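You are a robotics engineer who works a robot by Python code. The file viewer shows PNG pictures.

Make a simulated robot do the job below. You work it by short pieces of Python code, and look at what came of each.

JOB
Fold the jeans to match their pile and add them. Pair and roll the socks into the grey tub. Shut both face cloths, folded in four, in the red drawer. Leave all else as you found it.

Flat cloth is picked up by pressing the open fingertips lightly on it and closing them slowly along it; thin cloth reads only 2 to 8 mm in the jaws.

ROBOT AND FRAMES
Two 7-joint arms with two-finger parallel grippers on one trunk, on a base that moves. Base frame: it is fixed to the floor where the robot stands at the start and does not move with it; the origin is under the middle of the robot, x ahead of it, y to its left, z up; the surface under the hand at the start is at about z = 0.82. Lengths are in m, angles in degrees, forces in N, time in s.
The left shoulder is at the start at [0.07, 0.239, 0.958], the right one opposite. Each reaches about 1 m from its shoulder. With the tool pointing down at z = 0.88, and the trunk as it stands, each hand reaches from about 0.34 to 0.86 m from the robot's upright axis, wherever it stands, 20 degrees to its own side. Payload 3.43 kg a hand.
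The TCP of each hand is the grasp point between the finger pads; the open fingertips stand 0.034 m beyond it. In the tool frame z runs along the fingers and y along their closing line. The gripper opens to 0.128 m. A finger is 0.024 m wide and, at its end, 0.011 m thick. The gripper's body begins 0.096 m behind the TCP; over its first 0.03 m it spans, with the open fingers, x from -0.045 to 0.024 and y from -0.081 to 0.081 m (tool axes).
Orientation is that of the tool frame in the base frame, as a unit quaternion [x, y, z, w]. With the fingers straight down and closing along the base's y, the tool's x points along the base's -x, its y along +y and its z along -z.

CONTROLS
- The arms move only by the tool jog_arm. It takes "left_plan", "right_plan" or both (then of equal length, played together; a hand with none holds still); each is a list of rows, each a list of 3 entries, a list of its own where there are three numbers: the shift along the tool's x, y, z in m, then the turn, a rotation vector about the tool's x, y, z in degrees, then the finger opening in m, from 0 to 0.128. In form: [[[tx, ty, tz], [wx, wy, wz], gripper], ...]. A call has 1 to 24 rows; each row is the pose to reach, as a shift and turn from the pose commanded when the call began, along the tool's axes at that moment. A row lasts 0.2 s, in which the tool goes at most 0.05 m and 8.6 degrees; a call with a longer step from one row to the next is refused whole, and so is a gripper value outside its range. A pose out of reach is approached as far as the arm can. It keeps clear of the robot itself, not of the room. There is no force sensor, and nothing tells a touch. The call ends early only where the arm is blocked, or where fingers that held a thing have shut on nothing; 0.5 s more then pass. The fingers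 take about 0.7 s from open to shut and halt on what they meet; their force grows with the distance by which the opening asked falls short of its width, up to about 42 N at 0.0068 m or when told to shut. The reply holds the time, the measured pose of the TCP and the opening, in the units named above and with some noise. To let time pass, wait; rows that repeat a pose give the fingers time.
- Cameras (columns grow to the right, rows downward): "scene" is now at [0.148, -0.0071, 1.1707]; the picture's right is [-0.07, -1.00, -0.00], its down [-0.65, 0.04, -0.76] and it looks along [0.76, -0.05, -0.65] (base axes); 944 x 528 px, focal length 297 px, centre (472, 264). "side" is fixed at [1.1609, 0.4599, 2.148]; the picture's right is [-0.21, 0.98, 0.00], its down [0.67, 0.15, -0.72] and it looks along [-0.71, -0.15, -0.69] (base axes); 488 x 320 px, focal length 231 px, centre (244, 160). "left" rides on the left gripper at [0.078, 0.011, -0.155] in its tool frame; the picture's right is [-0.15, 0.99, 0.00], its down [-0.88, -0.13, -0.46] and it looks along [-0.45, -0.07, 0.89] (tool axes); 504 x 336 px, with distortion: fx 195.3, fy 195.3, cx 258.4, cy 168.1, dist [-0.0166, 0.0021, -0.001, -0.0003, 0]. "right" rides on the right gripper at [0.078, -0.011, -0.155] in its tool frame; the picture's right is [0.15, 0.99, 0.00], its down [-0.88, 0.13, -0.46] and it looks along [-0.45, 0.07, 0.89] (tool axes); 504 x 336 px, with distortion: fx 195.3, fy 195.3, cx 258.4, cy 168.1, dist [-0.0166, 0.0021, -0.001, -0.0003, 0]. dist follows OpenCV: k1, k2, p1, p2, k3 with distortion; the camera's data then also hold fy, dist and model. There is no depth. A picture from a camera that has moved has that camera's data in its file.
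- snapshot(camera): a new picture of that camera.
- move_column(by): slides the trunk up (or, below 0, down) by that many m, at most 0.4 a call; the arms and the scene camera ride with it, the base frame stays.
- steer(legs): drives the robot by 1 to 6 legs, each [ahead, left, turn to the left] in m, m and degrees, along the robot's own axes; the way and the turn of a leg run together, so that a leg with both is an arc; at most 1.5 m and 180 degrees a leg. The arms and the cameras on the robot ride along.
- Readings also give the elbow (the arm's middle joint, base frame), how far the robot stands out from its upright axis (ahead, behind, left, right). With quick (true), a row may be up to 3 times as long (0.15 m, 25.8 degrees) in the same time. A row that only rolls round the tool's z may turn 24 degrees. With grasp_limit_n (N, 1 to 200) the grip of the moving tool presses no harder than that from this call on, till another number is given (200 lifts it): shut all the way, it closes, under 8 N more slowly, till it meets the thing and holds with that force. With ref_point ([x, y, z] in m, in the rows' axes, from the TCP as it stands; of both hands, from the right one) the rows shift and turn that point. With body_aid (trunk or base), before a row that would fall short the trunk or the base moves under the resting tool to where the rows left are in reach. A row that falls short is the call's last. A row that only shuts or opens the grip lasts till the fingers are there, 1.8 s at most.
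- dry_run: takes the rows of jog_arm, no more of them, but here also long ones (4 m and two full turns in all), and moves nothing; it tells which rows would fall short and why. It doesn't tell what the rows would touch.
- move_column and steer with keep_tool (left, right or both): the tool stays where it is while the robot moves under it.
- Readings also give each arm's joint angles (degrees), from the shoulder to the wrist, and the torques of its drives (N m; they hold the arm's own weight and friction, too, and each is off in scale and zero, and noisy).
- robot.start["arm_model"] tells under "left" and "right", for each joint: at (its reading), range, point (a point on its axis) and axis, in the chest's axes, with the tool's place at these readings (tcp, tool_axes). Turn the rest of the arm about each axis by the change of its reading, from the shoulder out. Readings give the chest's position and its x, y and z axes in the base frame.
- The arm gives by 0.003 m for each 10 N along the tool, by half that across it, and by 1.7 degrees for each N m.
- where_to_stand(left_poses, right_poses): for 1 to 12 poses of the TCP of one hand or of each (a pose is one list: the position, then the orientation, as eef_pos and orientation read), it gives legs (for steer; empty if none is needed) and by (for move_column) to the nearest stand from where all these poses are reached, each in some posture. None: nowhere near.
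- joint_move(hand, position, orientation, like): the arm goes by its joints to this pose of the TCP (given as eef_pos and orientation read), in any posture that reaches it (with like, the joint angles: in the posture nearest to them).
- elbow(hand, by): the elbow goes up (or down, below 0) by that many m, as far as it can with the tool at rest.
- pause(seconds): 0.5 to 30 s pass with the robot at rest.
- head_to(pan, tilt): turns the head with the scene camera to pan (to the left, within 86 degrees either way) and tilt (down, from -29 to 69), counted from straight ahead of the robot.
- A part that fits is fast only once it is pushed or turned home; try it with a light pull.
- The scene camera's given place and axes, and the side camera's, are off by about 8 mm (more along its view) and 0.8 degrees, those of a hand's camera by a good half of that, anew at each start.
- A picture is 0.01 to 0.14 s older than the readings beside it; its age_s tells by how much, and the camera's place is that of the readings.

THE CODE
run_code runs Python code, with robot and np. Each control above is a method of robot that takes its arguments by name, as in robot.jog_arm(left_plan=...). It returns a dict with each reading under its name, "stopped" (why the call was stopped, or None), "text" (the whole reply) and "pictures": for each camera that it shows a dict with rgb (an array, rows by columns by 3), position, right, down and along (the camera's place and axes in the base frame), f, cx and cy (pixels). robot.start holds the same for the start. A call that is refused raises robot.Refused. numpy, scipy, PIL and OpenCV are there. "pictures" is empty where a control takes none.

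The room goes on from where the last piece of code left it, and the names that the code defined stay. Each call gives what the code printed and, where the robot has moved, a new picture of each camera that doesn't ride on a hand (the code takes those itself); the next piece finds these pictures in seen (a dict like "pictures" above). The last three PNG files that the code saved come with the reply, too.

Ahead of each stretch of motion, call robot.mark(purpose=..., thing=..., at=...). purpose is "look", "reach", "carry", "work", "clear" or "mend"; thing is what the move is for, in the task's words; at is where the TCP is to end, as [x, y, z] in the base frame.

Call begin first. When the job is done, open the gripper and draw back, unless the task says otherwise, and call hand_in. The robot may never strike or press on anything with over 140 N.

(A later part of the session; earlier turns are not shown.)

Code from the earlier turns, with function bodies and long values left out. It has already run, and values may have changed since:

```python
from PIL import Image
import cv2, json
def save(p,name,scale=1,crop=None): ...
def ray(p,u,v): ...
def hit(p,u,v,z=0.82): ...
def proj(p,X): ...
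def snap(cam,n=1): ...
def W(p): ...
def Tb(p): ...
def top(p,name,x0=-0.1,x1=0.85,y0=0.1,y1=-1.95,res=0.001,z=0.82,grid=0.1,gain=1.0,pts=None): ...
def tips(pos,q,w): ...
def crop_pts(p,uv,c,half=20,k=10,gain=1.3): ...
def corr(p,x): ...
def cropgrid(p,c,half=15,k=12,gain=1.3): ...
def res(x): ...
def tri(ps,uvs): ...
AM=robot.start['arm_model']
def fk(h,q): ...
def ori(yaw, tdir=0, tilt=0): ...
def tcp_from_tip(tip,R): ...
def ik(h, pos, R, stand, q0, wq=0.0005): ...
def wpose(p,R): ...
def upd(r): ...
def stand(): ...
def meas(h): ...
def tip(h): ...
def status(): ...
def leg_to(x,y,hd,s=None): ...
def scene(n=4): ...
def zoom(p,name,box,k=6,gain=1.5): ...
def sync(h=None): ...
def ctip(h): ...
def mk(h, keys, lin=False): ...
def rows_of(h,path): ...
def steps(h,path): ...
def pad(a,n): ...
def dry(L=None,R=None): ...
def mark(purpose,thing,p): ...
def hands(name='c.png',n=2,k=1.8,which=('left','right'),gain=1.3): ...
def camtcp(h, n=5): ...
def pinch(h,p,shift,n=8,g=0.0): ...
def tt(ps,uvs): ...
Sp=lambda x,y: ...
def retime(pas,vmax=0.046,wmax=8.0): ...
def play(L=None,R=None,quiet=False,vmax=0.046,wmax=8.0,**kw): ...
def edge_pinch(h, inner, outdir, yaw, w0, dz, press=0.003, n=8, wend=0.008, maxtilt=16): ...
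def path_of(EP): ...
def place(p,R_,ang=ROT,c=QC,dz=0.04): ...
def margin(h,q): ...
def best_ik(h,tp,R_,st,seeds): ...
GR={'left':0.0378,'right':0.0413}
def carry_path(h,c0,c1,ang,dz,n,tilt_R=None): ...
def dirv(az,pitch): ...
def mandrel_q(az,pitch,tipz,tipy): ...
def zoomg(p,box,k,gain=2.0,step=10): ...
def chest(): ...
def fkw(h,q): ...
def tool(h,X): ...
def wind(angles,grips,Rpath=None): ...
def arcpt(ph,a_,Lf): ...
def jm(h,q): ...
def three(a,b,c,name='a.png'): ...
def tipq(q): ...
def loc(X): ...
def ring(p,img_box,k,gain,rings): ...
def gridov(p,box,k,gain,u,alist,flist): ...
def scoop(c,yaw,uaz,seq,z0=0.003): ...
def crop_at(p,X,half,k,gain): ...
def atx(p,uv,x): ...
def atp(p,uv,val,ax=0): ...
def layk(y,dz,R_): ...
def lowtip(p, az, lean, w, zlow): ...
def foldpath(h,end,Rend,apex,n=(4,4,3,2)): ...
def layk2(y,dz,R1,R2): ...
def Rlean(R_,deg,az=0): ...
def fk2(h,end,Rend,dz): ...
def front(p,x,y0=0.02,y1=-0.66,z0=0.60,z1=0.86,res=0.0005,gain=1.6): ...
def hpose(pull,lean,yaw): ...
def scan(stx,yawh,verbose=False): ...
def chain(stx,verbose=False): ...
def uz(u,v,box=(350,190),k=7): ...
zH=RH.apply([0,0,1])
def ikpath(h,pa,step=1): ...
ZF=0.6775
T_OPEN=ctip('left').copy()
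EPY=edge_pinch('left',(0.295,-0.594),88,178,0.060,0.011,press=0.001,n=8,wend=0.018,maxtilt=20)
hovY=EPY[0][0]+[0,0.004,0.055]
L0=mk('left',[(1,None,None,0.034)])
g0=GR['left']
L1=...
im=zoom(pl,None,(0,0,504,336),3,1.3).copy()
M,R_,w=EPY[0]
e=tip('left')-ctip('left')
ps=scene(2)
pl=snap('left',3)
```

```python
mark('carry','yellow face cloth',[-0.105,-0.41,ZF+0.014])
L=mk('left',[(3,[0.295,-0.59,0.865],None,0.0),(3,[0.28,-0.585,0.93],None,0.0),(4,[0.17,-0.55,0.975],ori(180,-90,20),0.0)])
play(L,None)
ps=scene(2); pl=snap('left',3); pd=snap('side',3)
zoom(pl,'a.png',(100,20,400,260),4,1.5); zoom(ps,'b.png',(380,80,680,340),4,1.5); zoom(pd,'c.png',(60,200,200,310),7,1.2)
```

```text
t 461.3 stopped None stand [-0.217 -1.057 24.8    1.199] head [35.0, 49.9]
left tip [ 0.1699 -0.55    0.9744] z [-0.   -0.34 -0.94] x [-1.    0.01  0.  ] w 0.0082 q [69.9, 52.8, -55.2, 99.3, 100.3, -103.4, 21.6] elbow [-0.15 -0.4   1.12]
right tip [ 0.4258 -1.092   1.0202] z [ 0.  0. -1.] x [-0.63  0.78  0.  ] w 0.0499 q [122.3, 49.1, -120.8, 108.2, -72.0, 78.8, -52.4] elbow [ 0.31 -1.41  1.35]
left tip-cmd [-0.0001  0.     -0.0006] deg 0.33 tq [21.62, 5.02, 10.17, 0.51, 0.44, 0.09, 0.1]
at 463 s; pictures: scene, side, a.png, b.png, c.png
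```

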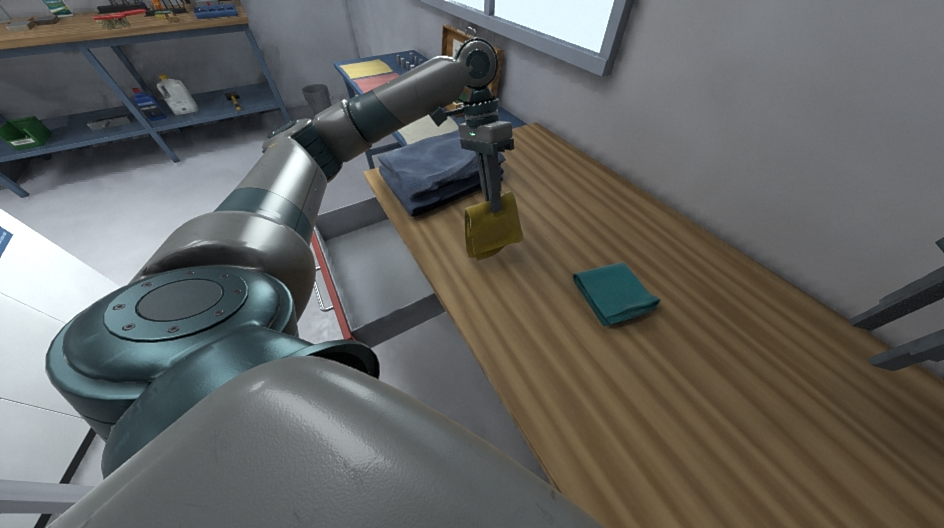

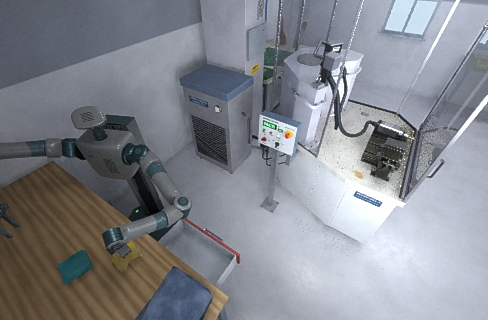

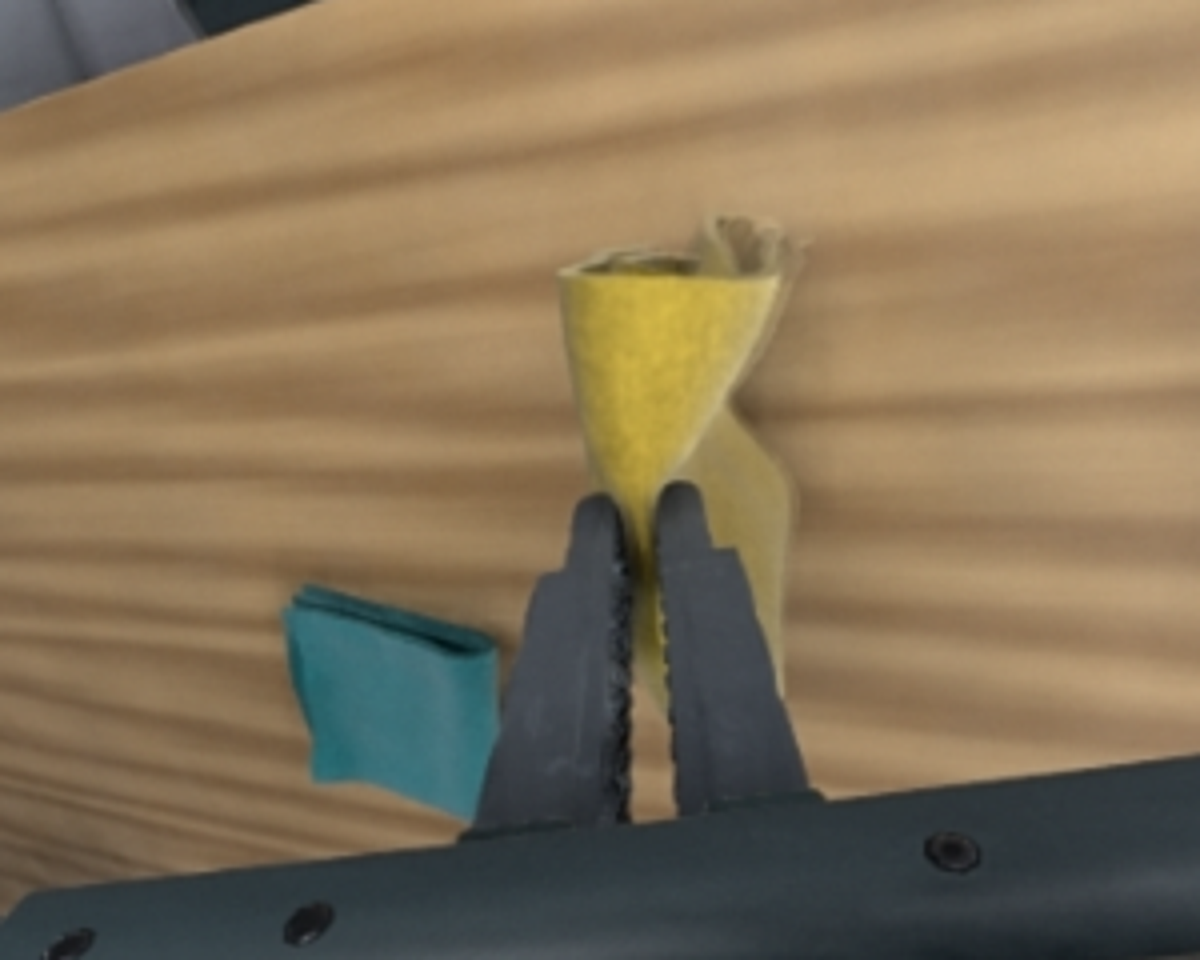

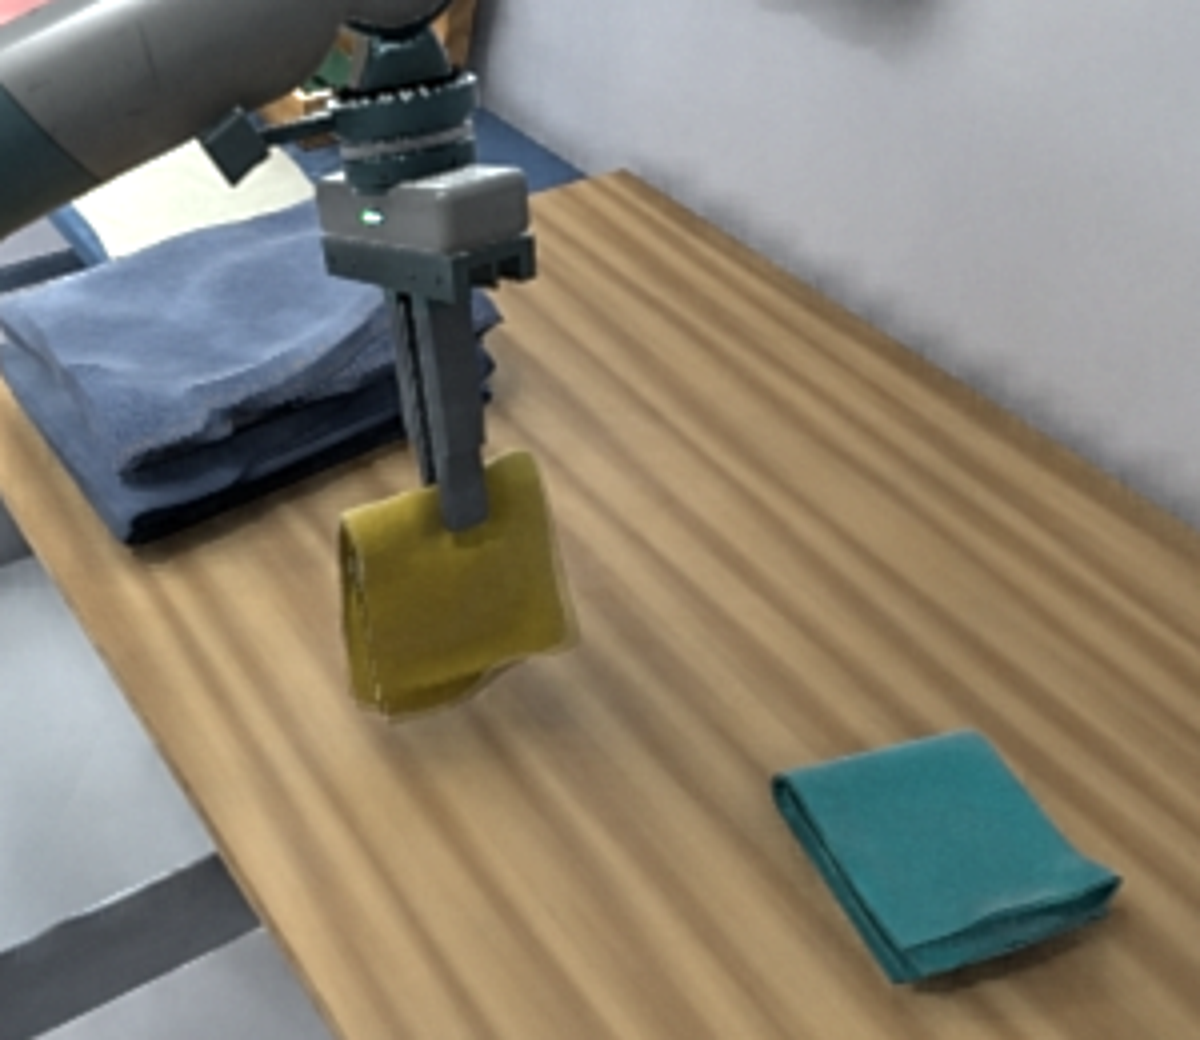

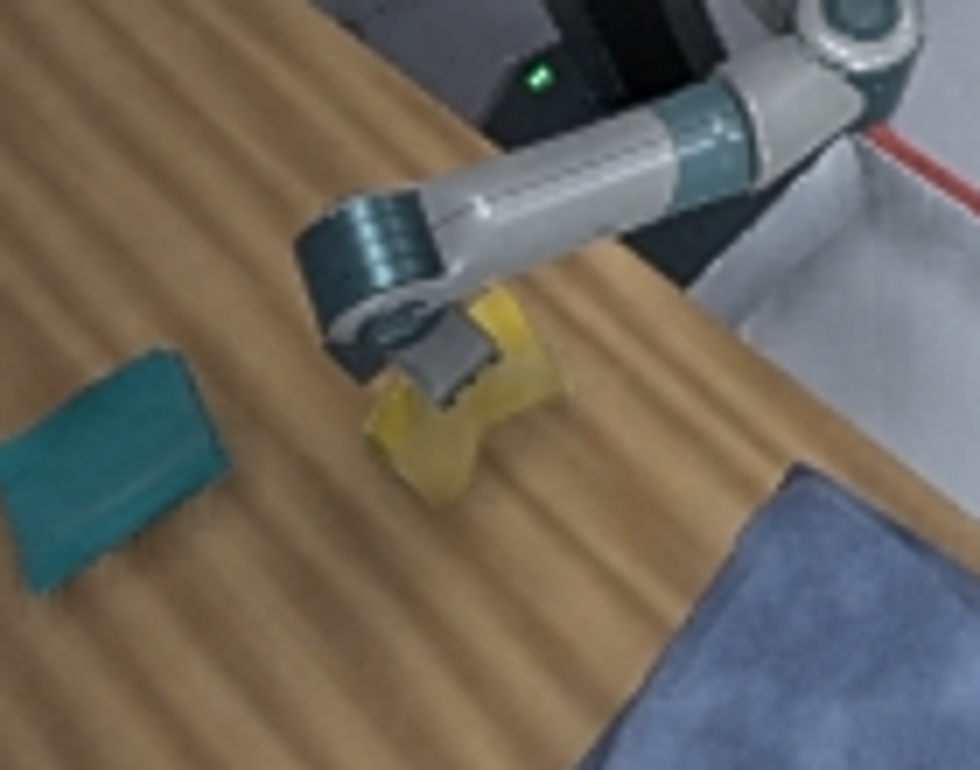

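```python
XD=-0.103
def laykeys(y0,lean1=20,lean2=14):
    return [(2,[XD,y0+0.014,ZF+0.118],ori(180,-90,lean1),0.0),(2,[XD,y0+0.052,ZF+0.098],None,0.0),(2,[XD,y0+0.092,ZF+0.066],None,0.0),(2,[XD,y0+0.12,ZF+0.036],None,0.0),(2,[XD,y0+0.134,ZF+0.017],ori(180,-90,lean2),0.0)]
y0=-0.525
L=mk('left',[(5,[0.0,-0.53,0.968],None,0.0),(3,[XD+0.012,y0,0.955],None,0.0),(3,[XD,y0,0.89],None,0.0),(3,[XD,y0,ZF+0.14],None,0.0)]+laykeys(y0))
dry(L,None); ikpath('left',L,2); print(AM['left']['range'])
```

```text
left max step [0.036 3.   ] rows 24
every row is in reach
0 [ 0.134 -0.545  0.975] [  68.   57.  -54.  103.  102. -103.   21.] 12 0.0 [-0.18 -0.4   1.12]
2 [ 0.065 -0.536  0.972] [  64.   67.  -53.  112.  105. -100.   20.] 15 0.0 [-0.26 -0.39  1.14]
4 [ 0.    -0.53   0.968] [ 60.  77. -52. 118. 108. -95.  17.] 20 0.0 [-0.33 -0.39  1.16]
6 [-0.071 -0.526  0.961] [ 57.  90. -54. 125. 111. -89.  10.] 19 0.0 [-0.41 -0.41  1.2 ]
8 [-0.097 -0.525  0.94 ] [ 54.  95. -58. 126. 110. -83.   6.] 18 0.0 [-0.43 -0.42  1.22]
10 [-0.103 -0.525  0.89 ] [ 50.  95. -63. 126. 105. -76.   3.] 18 0.0 [-0.43 -0.42  1.21]
12 [-0.103 -0.525  0.838] [ 46.  92. -67. 124. 100. -70.   2.] 20 0.0 [-0.42 -0.41  1.2 ]
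14 [-0.103 -0.521  0.805] [ 44.  91. -70. 122.  98. -67.   1.] 22 0.0 [-0.41 -0.41  1.19]
16 [-0.103 -0.494  0.786] [ 43.  90. -71. 116.  99. -66.  -4.] 28 0.0 [-0.41 -0.41  1.18]
18 [-0.103 -0.452  0.76 ] [ 42.  87. -71. 107. 101. -66. -12.] 37 0.0 [-0.4  -0.41  1.17]
20 [-0.103 -0.417  0.728] [ 41.  84. -72.  98. 102. -66. -19.] 46 0.0 [-0.38 -0.4   1.15]
22 [-0.103 -0.397  0.703] [ 40.  83. -73.  95.  99. -63. -20.] 49 0.0 [-0.38 -0.4   1.14]
23 [-0.103 -0.391  0.694] [ 40.  82. -73.  96.  95. -61. -17.] 48 0.0 [-0.38 -0.4   1.14]
[[-66.0, 170.0], [-23.0, 147.0], [-147.0, 147.0], [2.0, 144.0], [-164.0, 164.0], [-115.0, 115.0], [-172.0, 172.0]]
at 464 s; pictures: scene, side
```

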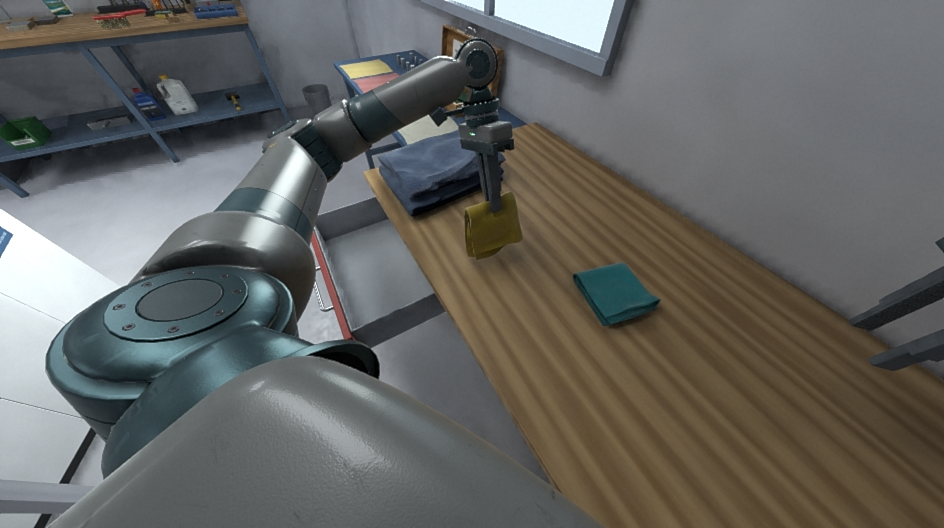

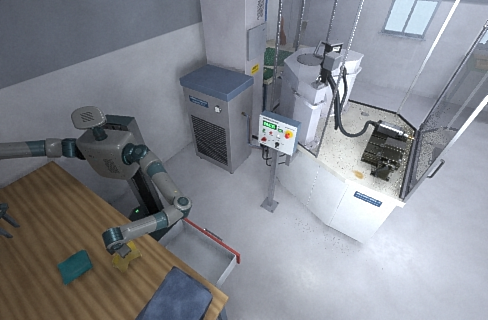

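```python
b=(380,80)
for uv in [(385,718),(578,645),(342,520),(530,453),(350,700)]: print(uv,atp(ps,uz(*uv,b,4),-0.56,1))
y0=-0.515
L=mk('left',[(5,[0.0,-0.525,0.968],None,0.0),(3,[XD+0.012,y0,0.955],None,0.0),(3,[XD,y0,0.89],None,0.0),(3,[XD,y0,ZF+0.148],None,0.0)])
play(L,None)
ps=scene(2); pl=snap('left',3); pd=snap('side',3)
zoom(pl,'a.png',(60,0,460,280),3,1.5); zoom(ps,'b.png',(260,150,500,380),4,1.5); zoom(pd,'c.png',(120,190,260,310),7,1.2)
```

```text
(385, 718) [ 0.1197 -0.56    0.8461]
(578, 645) [ 0.2707 -0.56    0.8329]
(342, 520) [ 0.0913 -0.56    1.014 ]
(530, 453) [ 0.2074 -0.56    1.0117]
(350, 700) [ 0.0949 -0.56    0.8767]
t 467.7 stopped None stand [-0.217 -1.057 24.8    1.199] head [35.0, 49.9]
left tip [-0.1036 -0.5154  0.825 ] z [-0.   -0.34 -0.94] x [-1. -0.  0.] w 0.0082 q [42.5, 92.7, -65.3, 123.1, 100.1, -68.4, 0.3] elbow [-0.42 -0.41  1.2 ]
right tip [ 0.4256 -1.0916  1.0203] z [ 0.  0. -1.] x [-0.63  0.78  0.  ] w 0.0499 q [122.2, 49.1, -120.9, 108.0, -72.0, 78.8, -52.5] elbow [ 0.31 -1.41  1.35]
left tip-cmd [-0.0006 -0.0004 -0.0005] deg 0.09 tq [7.62, 15.08, 9.87, 0.71, 0.35, -0.11, 0.15]
at 468 s; pictures: scene, side, a.png, b.png, c.png
```

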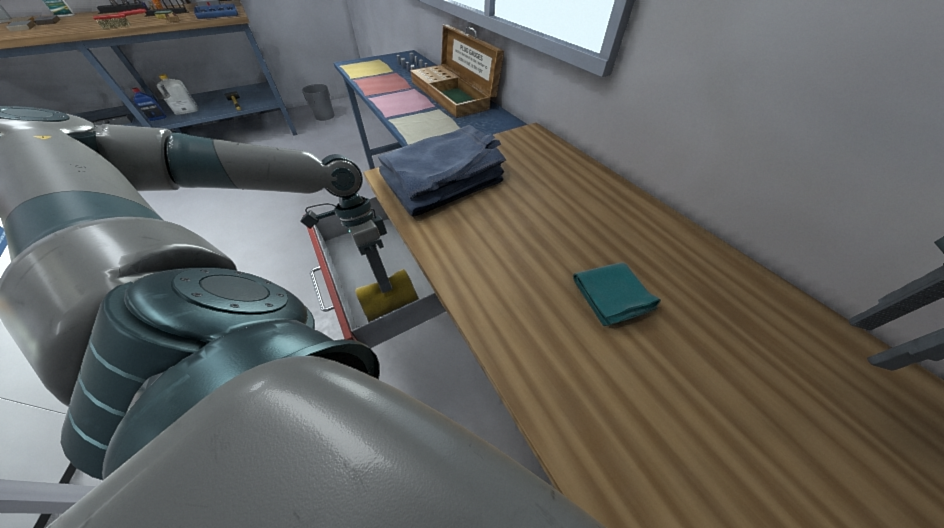

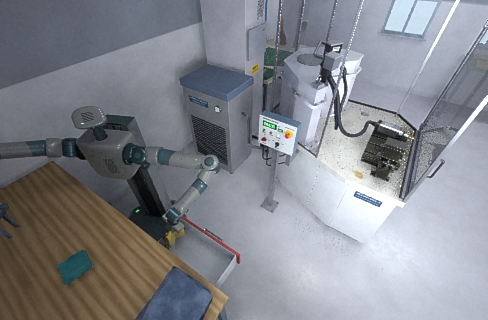

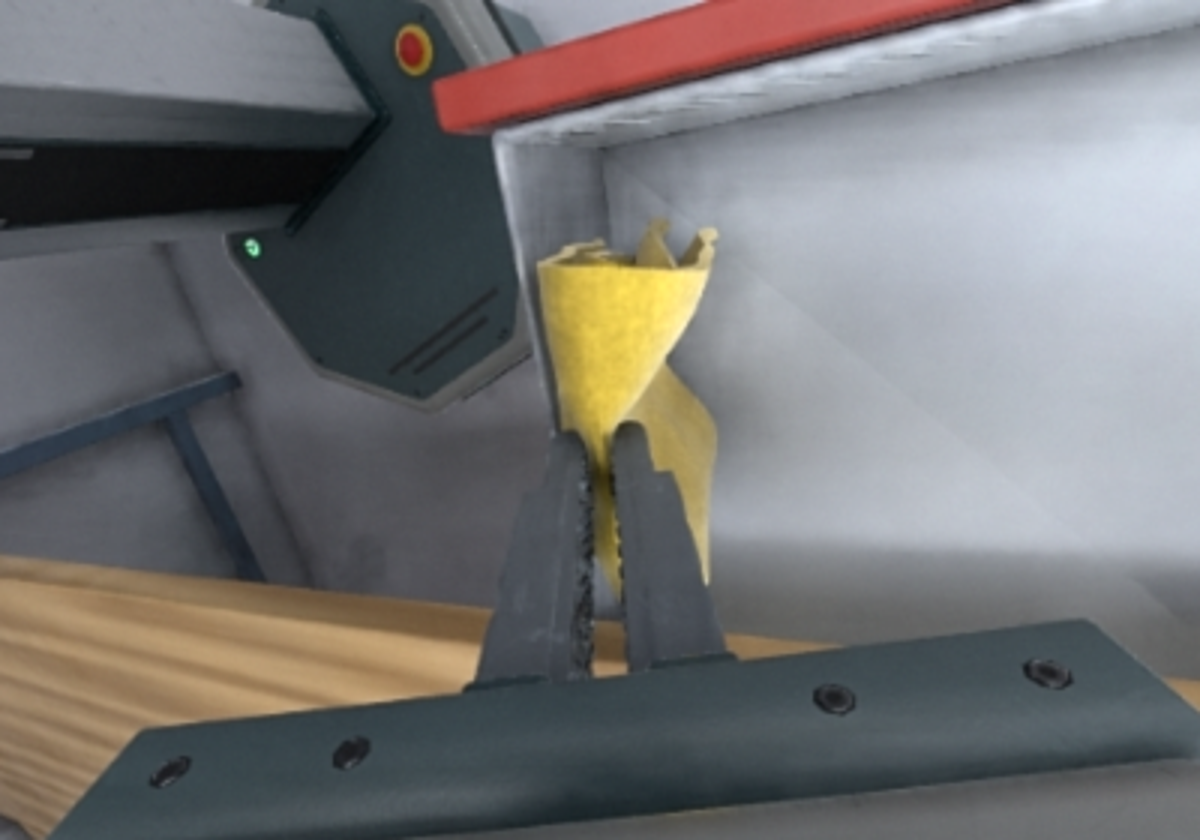

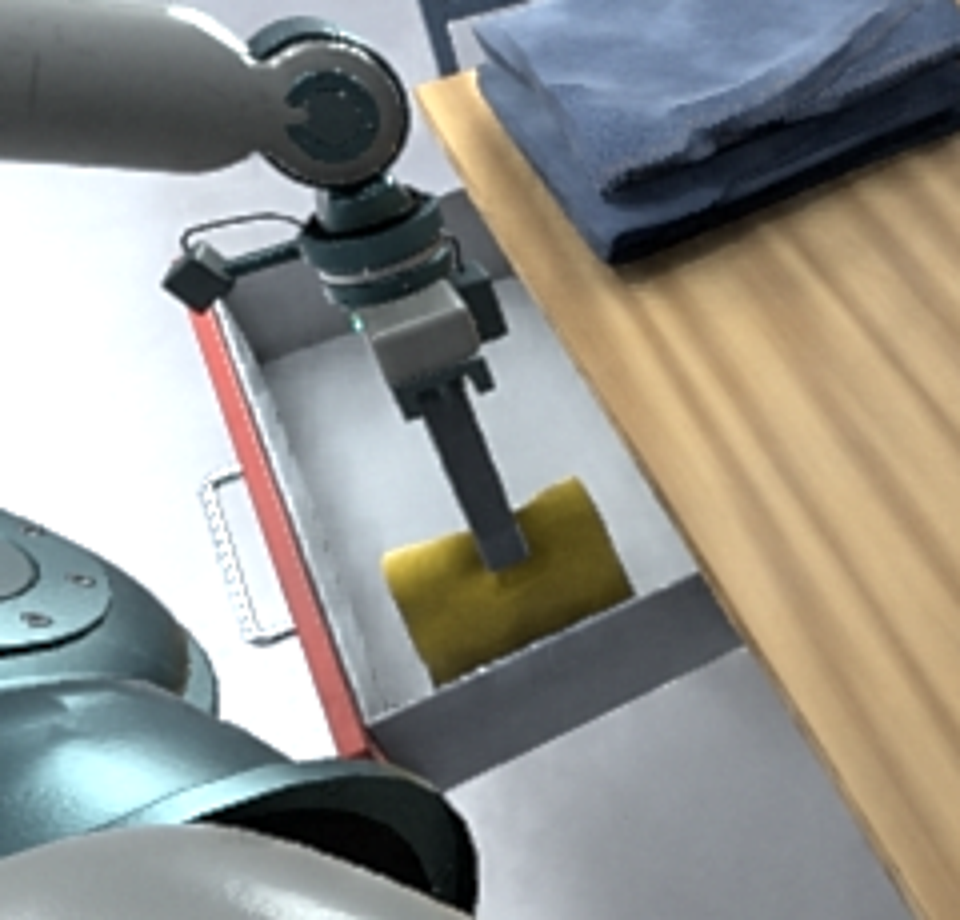

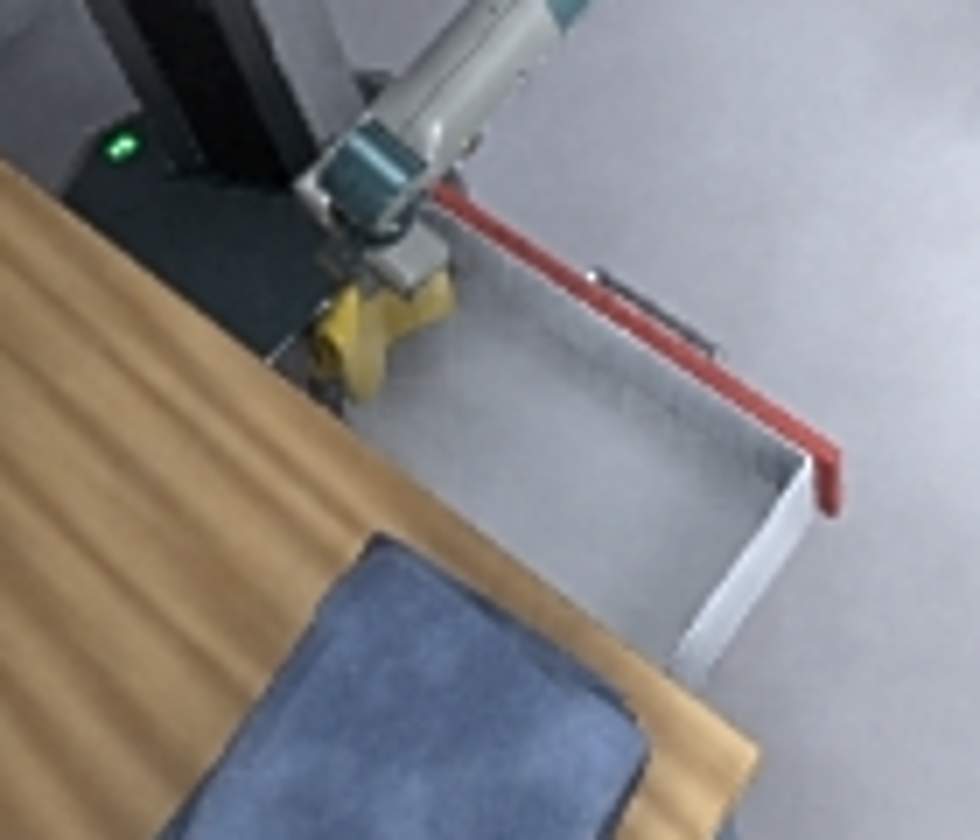

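```python
L=mk('left',[(2,[XD,y0+0.004,ZF+0.13],None,0.0),(2,[XD,y0+0.038,ZF+0.112],None,0.0),(2,[XD,y0+0.078,ZF+0.09],None,0.0),(2,[XD,y0+0.104,ZF+0.066],None,0.0)])
play(L,None)
ps=scene(2); pl=snap('left',3); pd=snap('side',3)
zoom(pl,'a.png',(60,0,460,280),3,1.5); zoom(ps,'b.png',(260,150,500,380),4,1.5); zoom(pd,'c.png',(120,190,260,310),7,1.2)
```

```text
t 470.1 stopped None stand [-0.217 -1.057 24.8    1.199] head [35.0, 49.9]
left tip [-0.1032 -0.4115  0.7429] z [-0.   -0.34 -0.94] x [-1. -0.  0.] w 0.0086 q [38.3, 85.8, -67.2, 99.3, 102.7, -67.3, -19.2] elbow [-0.39 -0.4   1.16]
right tip [ 0.4255 -1.0913  1.0203] z [ 0.  0. -1.] x [-0.63  0.78  0.  ] w 0.0499 q [122.2, 49.1, -120.9, 108.0, -72.0, 78.8, -52.5] elbow [ 0.31 -1.41  1.35]
left tip-cmd [-0.0002 -0.0005 -0.0006] deg 0.09 tq [8.66, 18.68, 9.61, 0.41, 0.26, -0.1, 0.12]
at 470 s; pictures: scene, side, a.png, b.png, c.png
```

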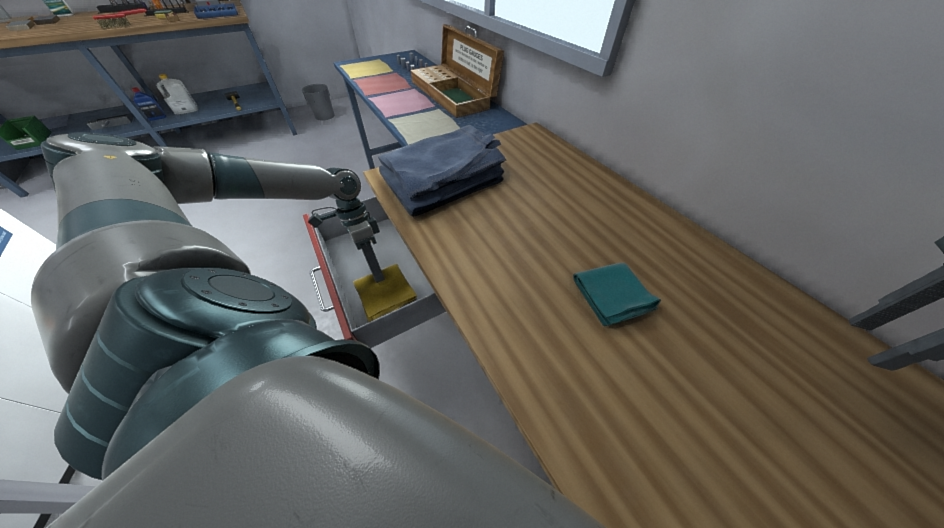

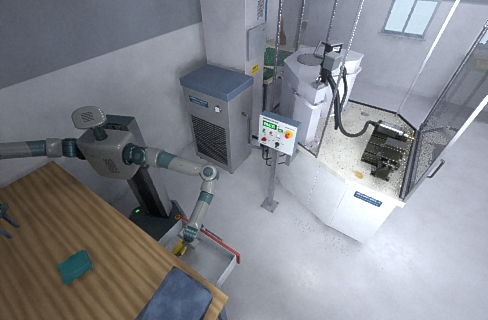

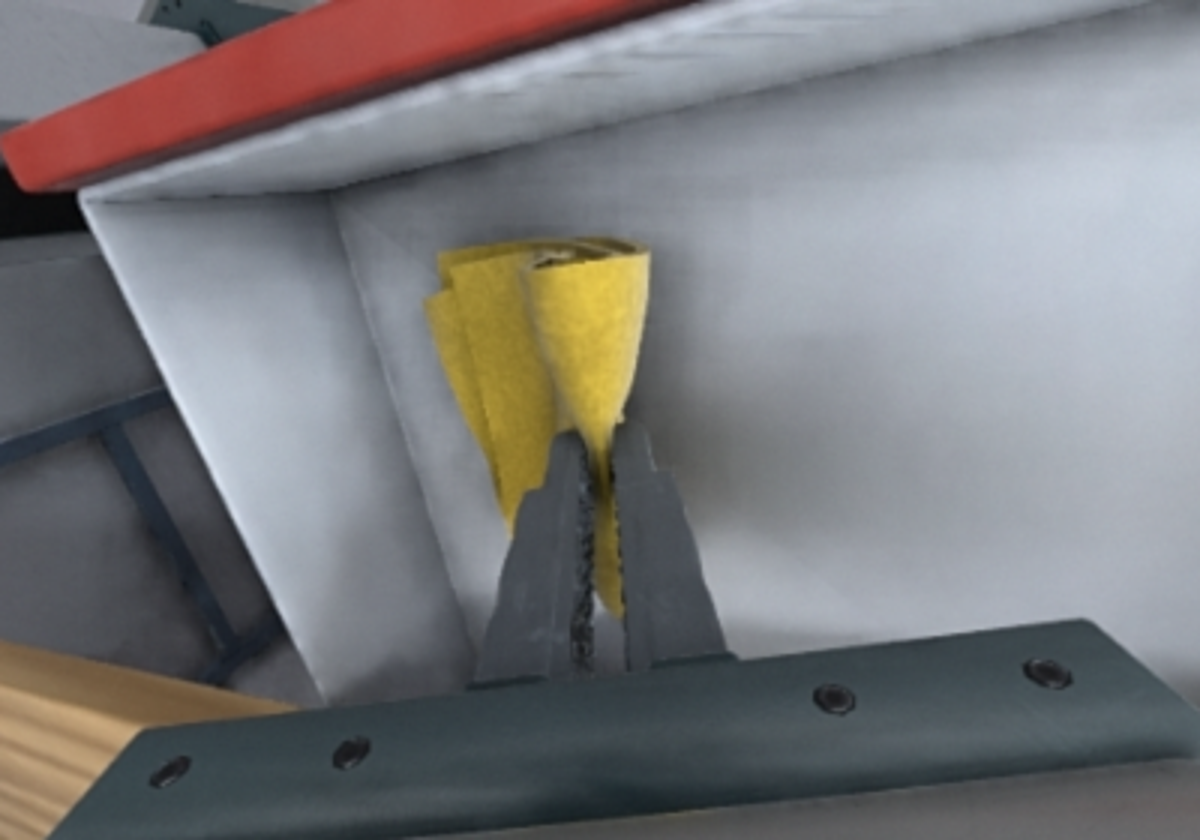

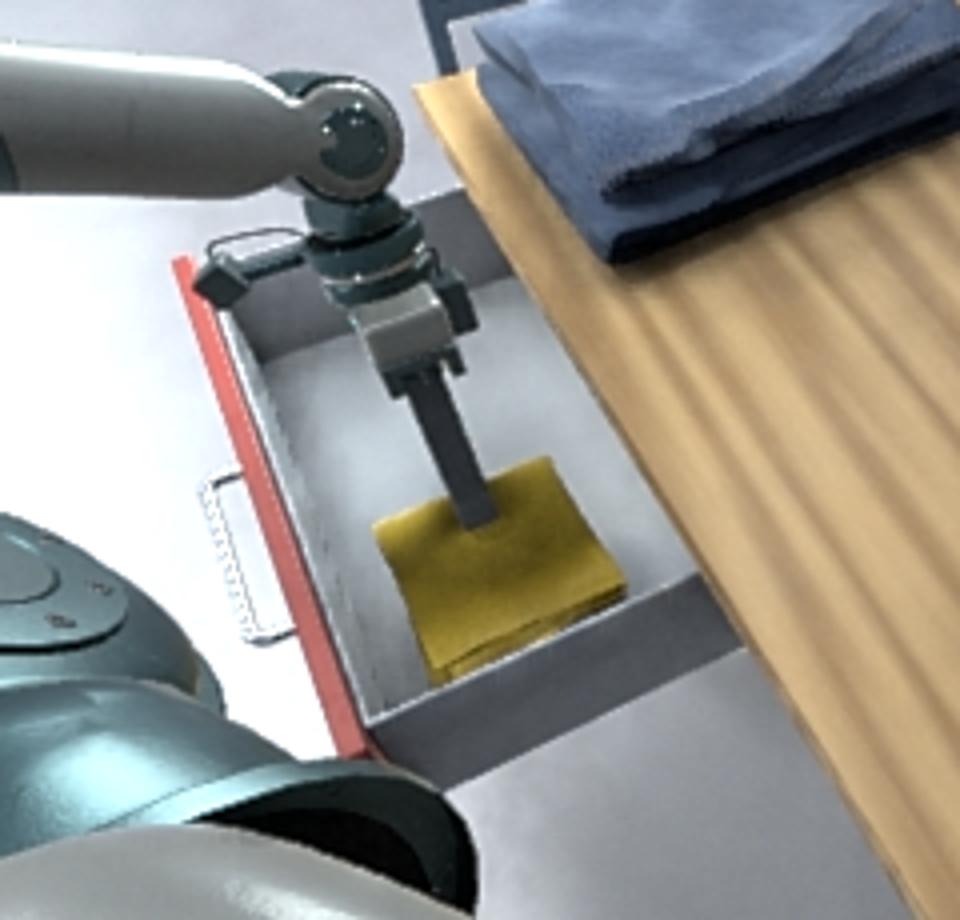

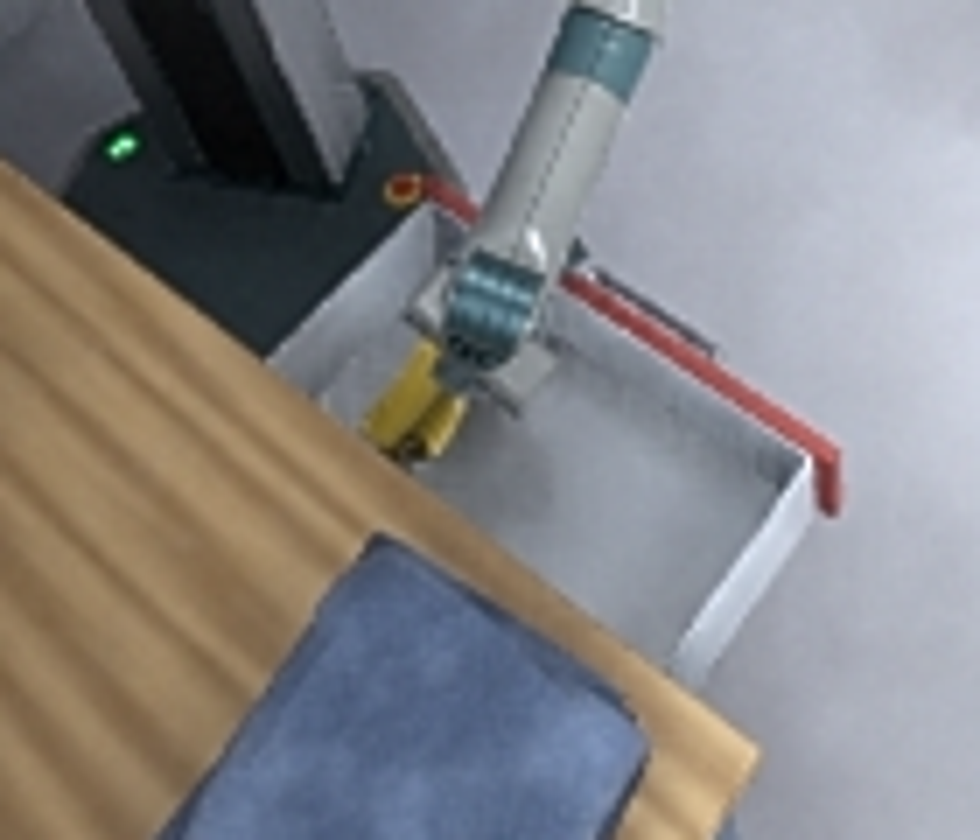

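```python
yE=y0+0.134
L=mk('left',[(2,[XD,y0+0.124,ZF+0.038],None,0.0),(3,[XD,yE,ZF+0.017],ori(180,-90,16),0.0)])
play(L,None)
mark('clear','yellow face cloth',[XD,yE+0.04,ZF+0.11])
L=mk('left',[(1,[XD,yE+0.004,ZF+0.018],None,0.018),(3,[XD,yE+0.021,ZF+0.023],None,0.052),(2,[XD,yE+0.032,ZF+0.045],None,0.056),(3,[XD,yE+0.03,ZF+0.12],ori(180,-90,12),0.056)])
play(L,None)
ps=scene(2); pl=snap('left',3)
zoom(pl,'a.png',(60,0,460,280),3,1.5); zoom(ps,'b.png',(260,150,500,380),4,1.5)
top(pl,'c.png',x0=-0.23,x1=0.03,y0=-0.25,y1=-0.58,res=0.0004,z=ZF+0.012,grid=0.02,gain=1.3)
```

```text
t 471.6 stopped None stand [-0.217 -1.057 24.8    1.201] head [35.0, 49.9]
left tip [-0.1033 -0.382   0.6941] z [-0.   -0.28 -0.96] x [-1. -0.  0.] w 0.0082 q [39.3, 82.1, -72.2, 93.0, 98.6, -62.7, -21.3] elbow [-0.37 -0.4   1.14]
right tip [ 0.4254 -1.0916  1.0203] z [ 0.  0. -1.] x [-0.63  0.78  0.  ] w 0.0499 q [122.1, 49.1, -120.9, 108.1, -72.1, 78.7, -52.5] elbow [ 0.31 -1.41  1.35]
left tip-cmd [-0.0003 -0.001  -0.0004] deg 0.27 tq [9.87, 17.3, 9.44, 0.08, 0.04, 0.06, 0.12]
t 473.9 stopped None stand [-0.217 -1.057 24.8    1.201] head [35.0, 49.9]
left tip [-0.1036 -0.3514  0.7972] z [-0.   -0.21 -0.98] x [-1.  0.  0.] w 0.0562 q [44.9, 88.9, -65.8, 98.9, 97.9, -72.8, -18.3] elbow [-0.4  -0.41  1.18]
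right tip [ 0.4256 -1.0915  1.0203] z [ 0.  0. -1.] x [-0.63  0.78  0.  ] w 0.0499 q [122.1, 49.1, -120.9, 108.0, -72.1, 78.7, -52.5] elbow [ 0.31 -1.41  1.35]
left tip-cmd [-0.0006 -0.0004 -0.0003] deg 0.18 tq [9.19, 16.39, 10.76, -0.68, 0.18, -0.2, 0.04]
at 474 s; pictures: scene, side, a.png, b.png, c.png
```

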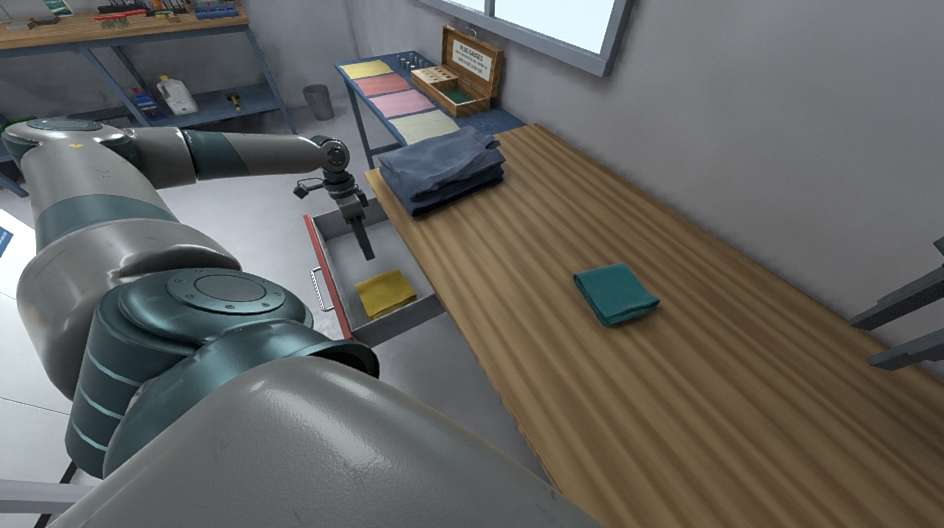

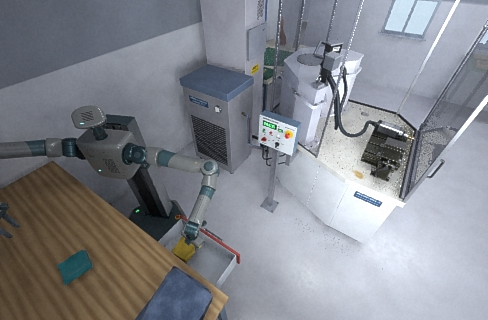

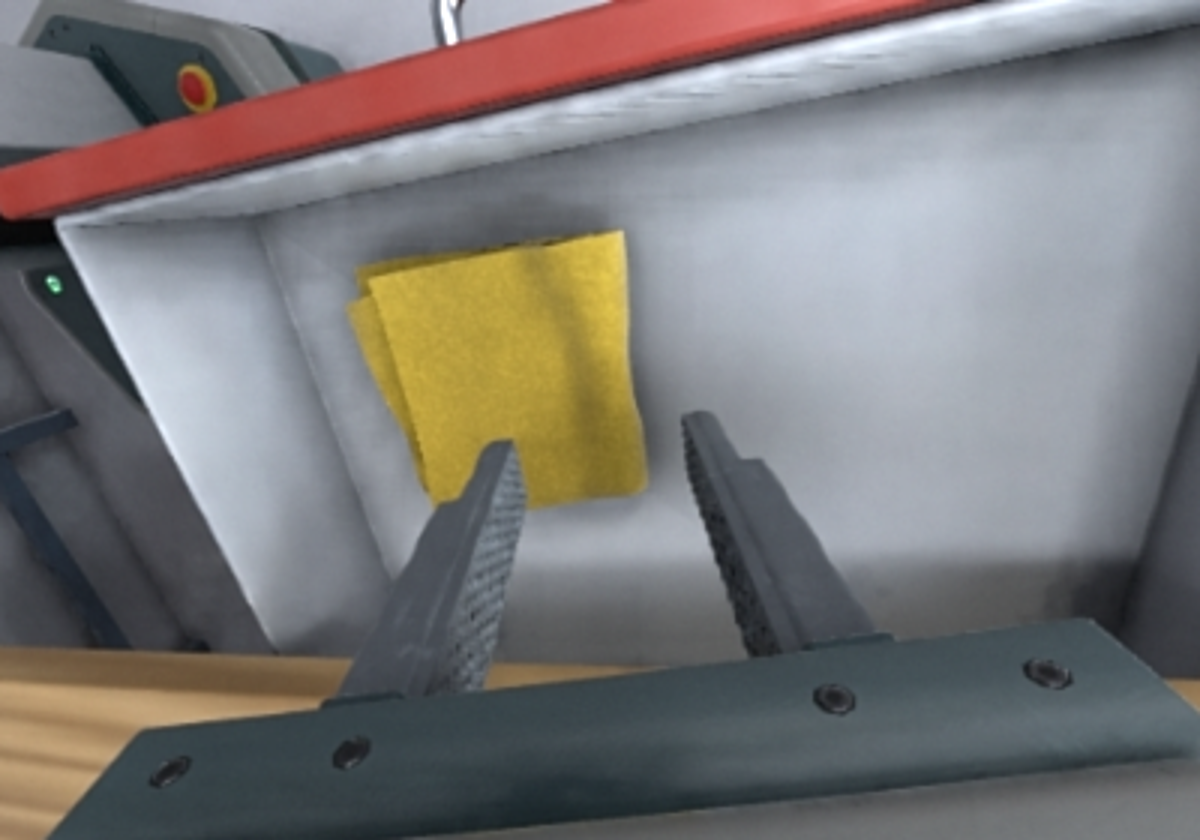

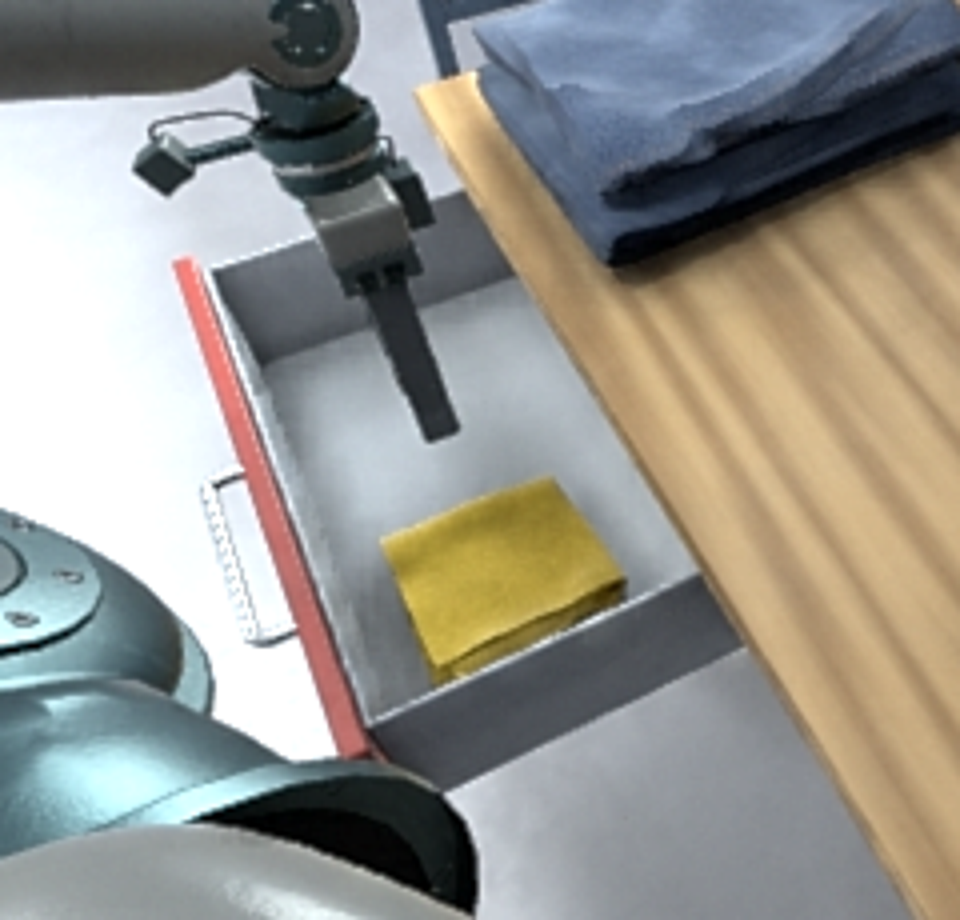

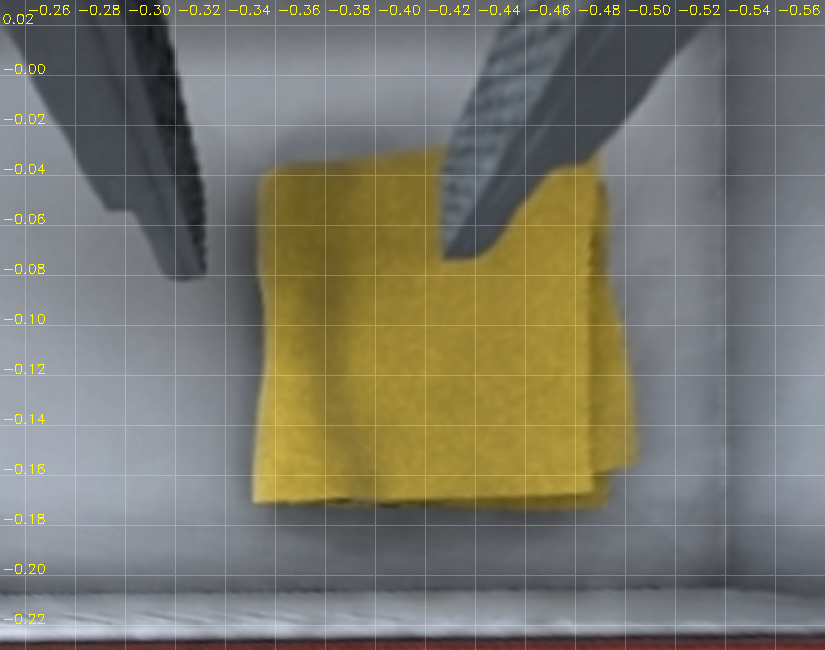

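```python
ps=scene(6); pl=snap('left',6)
P_Y1s,P_Y1l=ps,pl
zoom(pl,'a.png',(160,65,290,185),9,1.4); zoom(ps,'b.png',(345,260,425,330),14,1.6)
print(Tb(np.array(pl['position'])))
```

```text
[-0.1816 -0.2996  0.9795]
at 474 s; pictures: a.png, b.png
```

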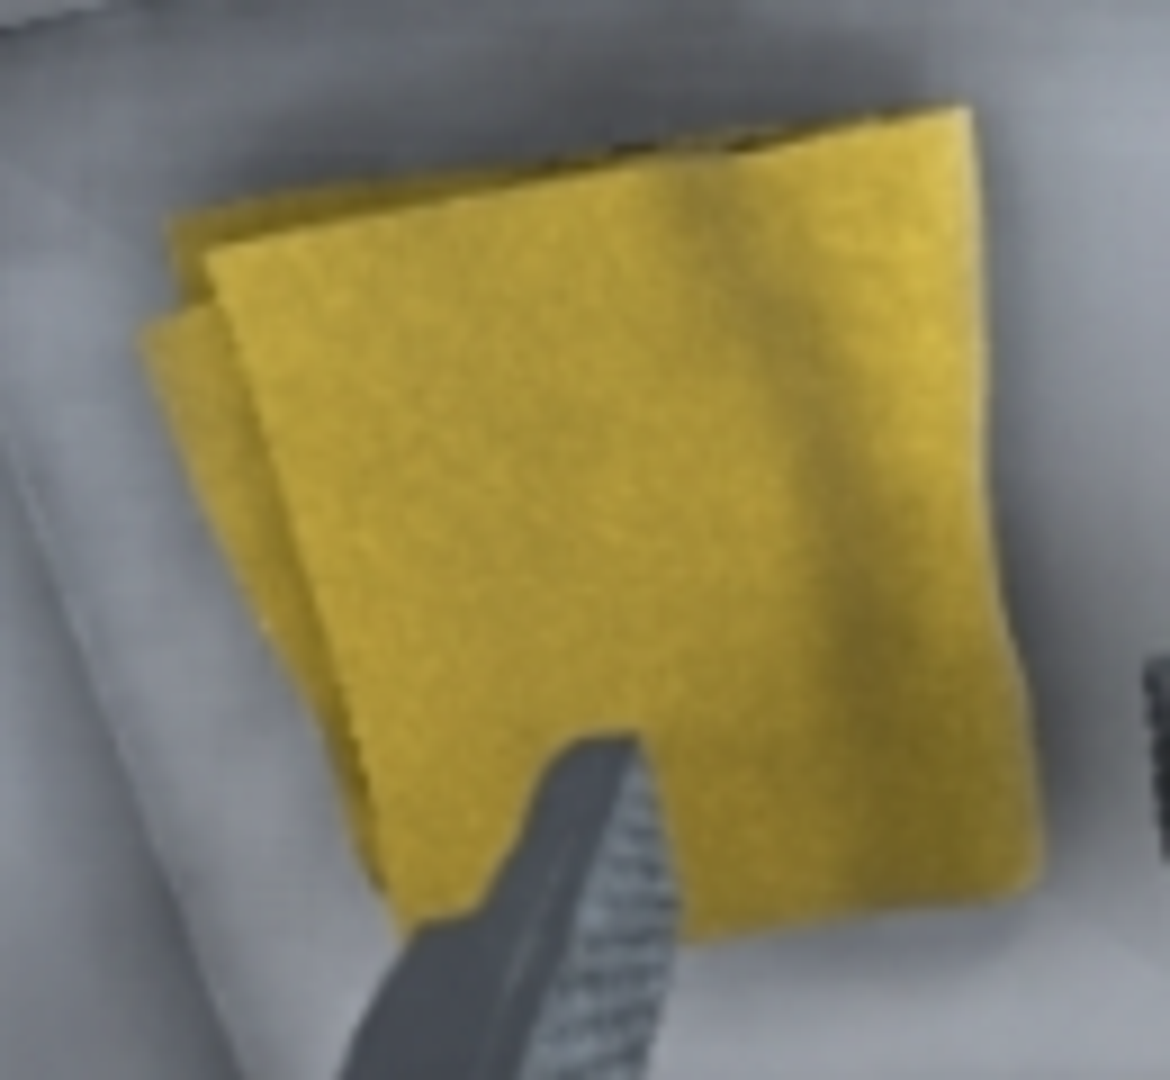

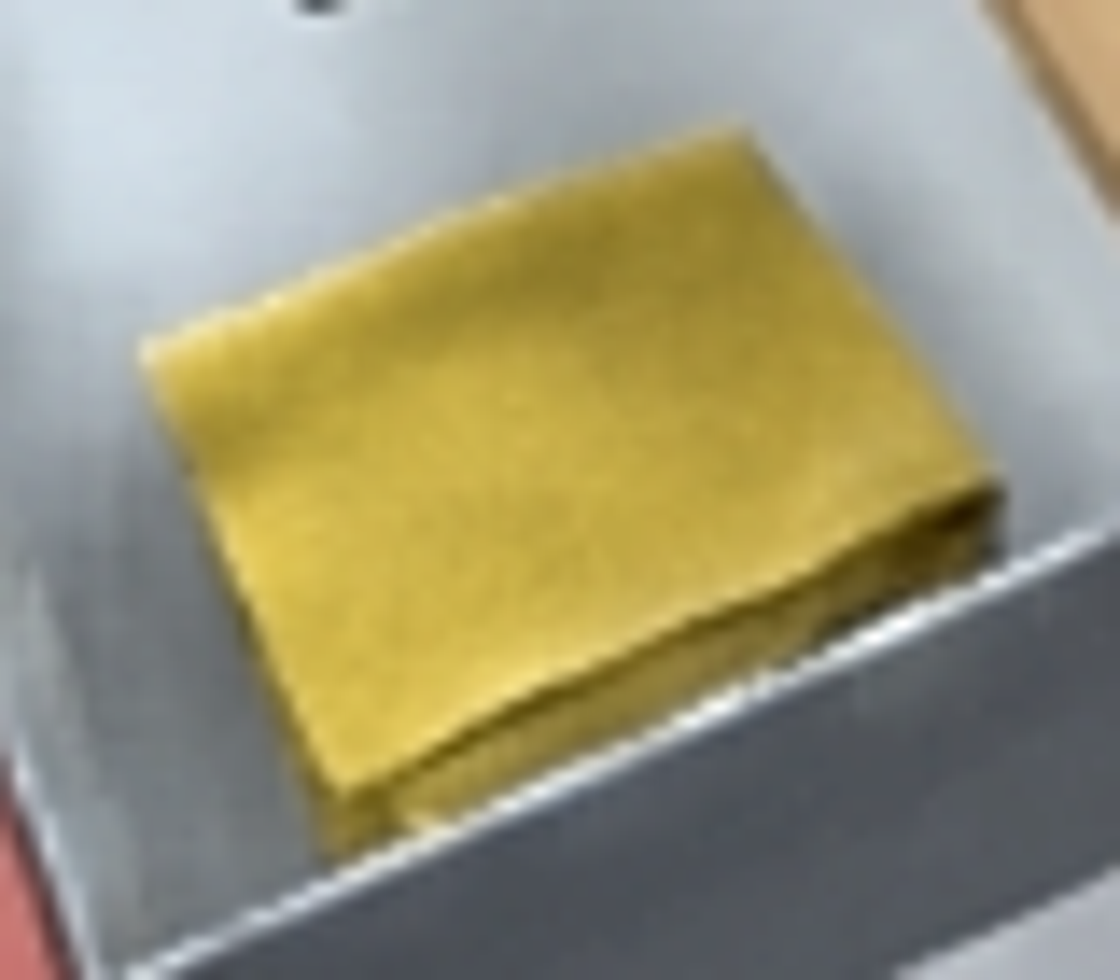

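```python
bl=(160,65);bs=(345,260)
print('top corner');tt([pl,ps],[uz(207,255,bl,9),uz(345,795,bs,14)])
print('near fold');tt([pl,ps],[uz(965,105,bl,9),uz(140,352,bs,14)])
print('far fold');tt([pl,ps],[uz(1035,885,bl,9),uz(740,120,bs,14)])
print('far top');tt([pl,ps],[uz(400,935,bl,9),uz(995,475,bs,14)])
for z in (0.68,0.684,0.688): print(z,atp(pl,uz(140,335,bl,9),z,2),atp(pl,uz(165,218,bl,9),z,2))
```

```text
top corner
[-0.1661 -0.4802  0.6986] [0.0006, 0.0006]
near fold
[-0.1702 -0.351   0.6922] [0.001, 0.001]
far fold
[-0.0383 -0.355   0.6914] [0.0012, 0.0012]
far top
[-0.034  -0.4802  0.7029] [0.0054, 0.0054]
0.68 [-0.154  -0.5108  0.68  ] [-0.1727 -0.4983  0.68  ]
0.684 [-0.1544 -0.5079  0.684 ] [-0.1728 -0.4956  0.684 ]
0.688 [-0.1547 -0.5051  0.688 ] [-0.1729 -0.493   0.688 ]
at 474 s; pictures: none, as the robot has not moved
```

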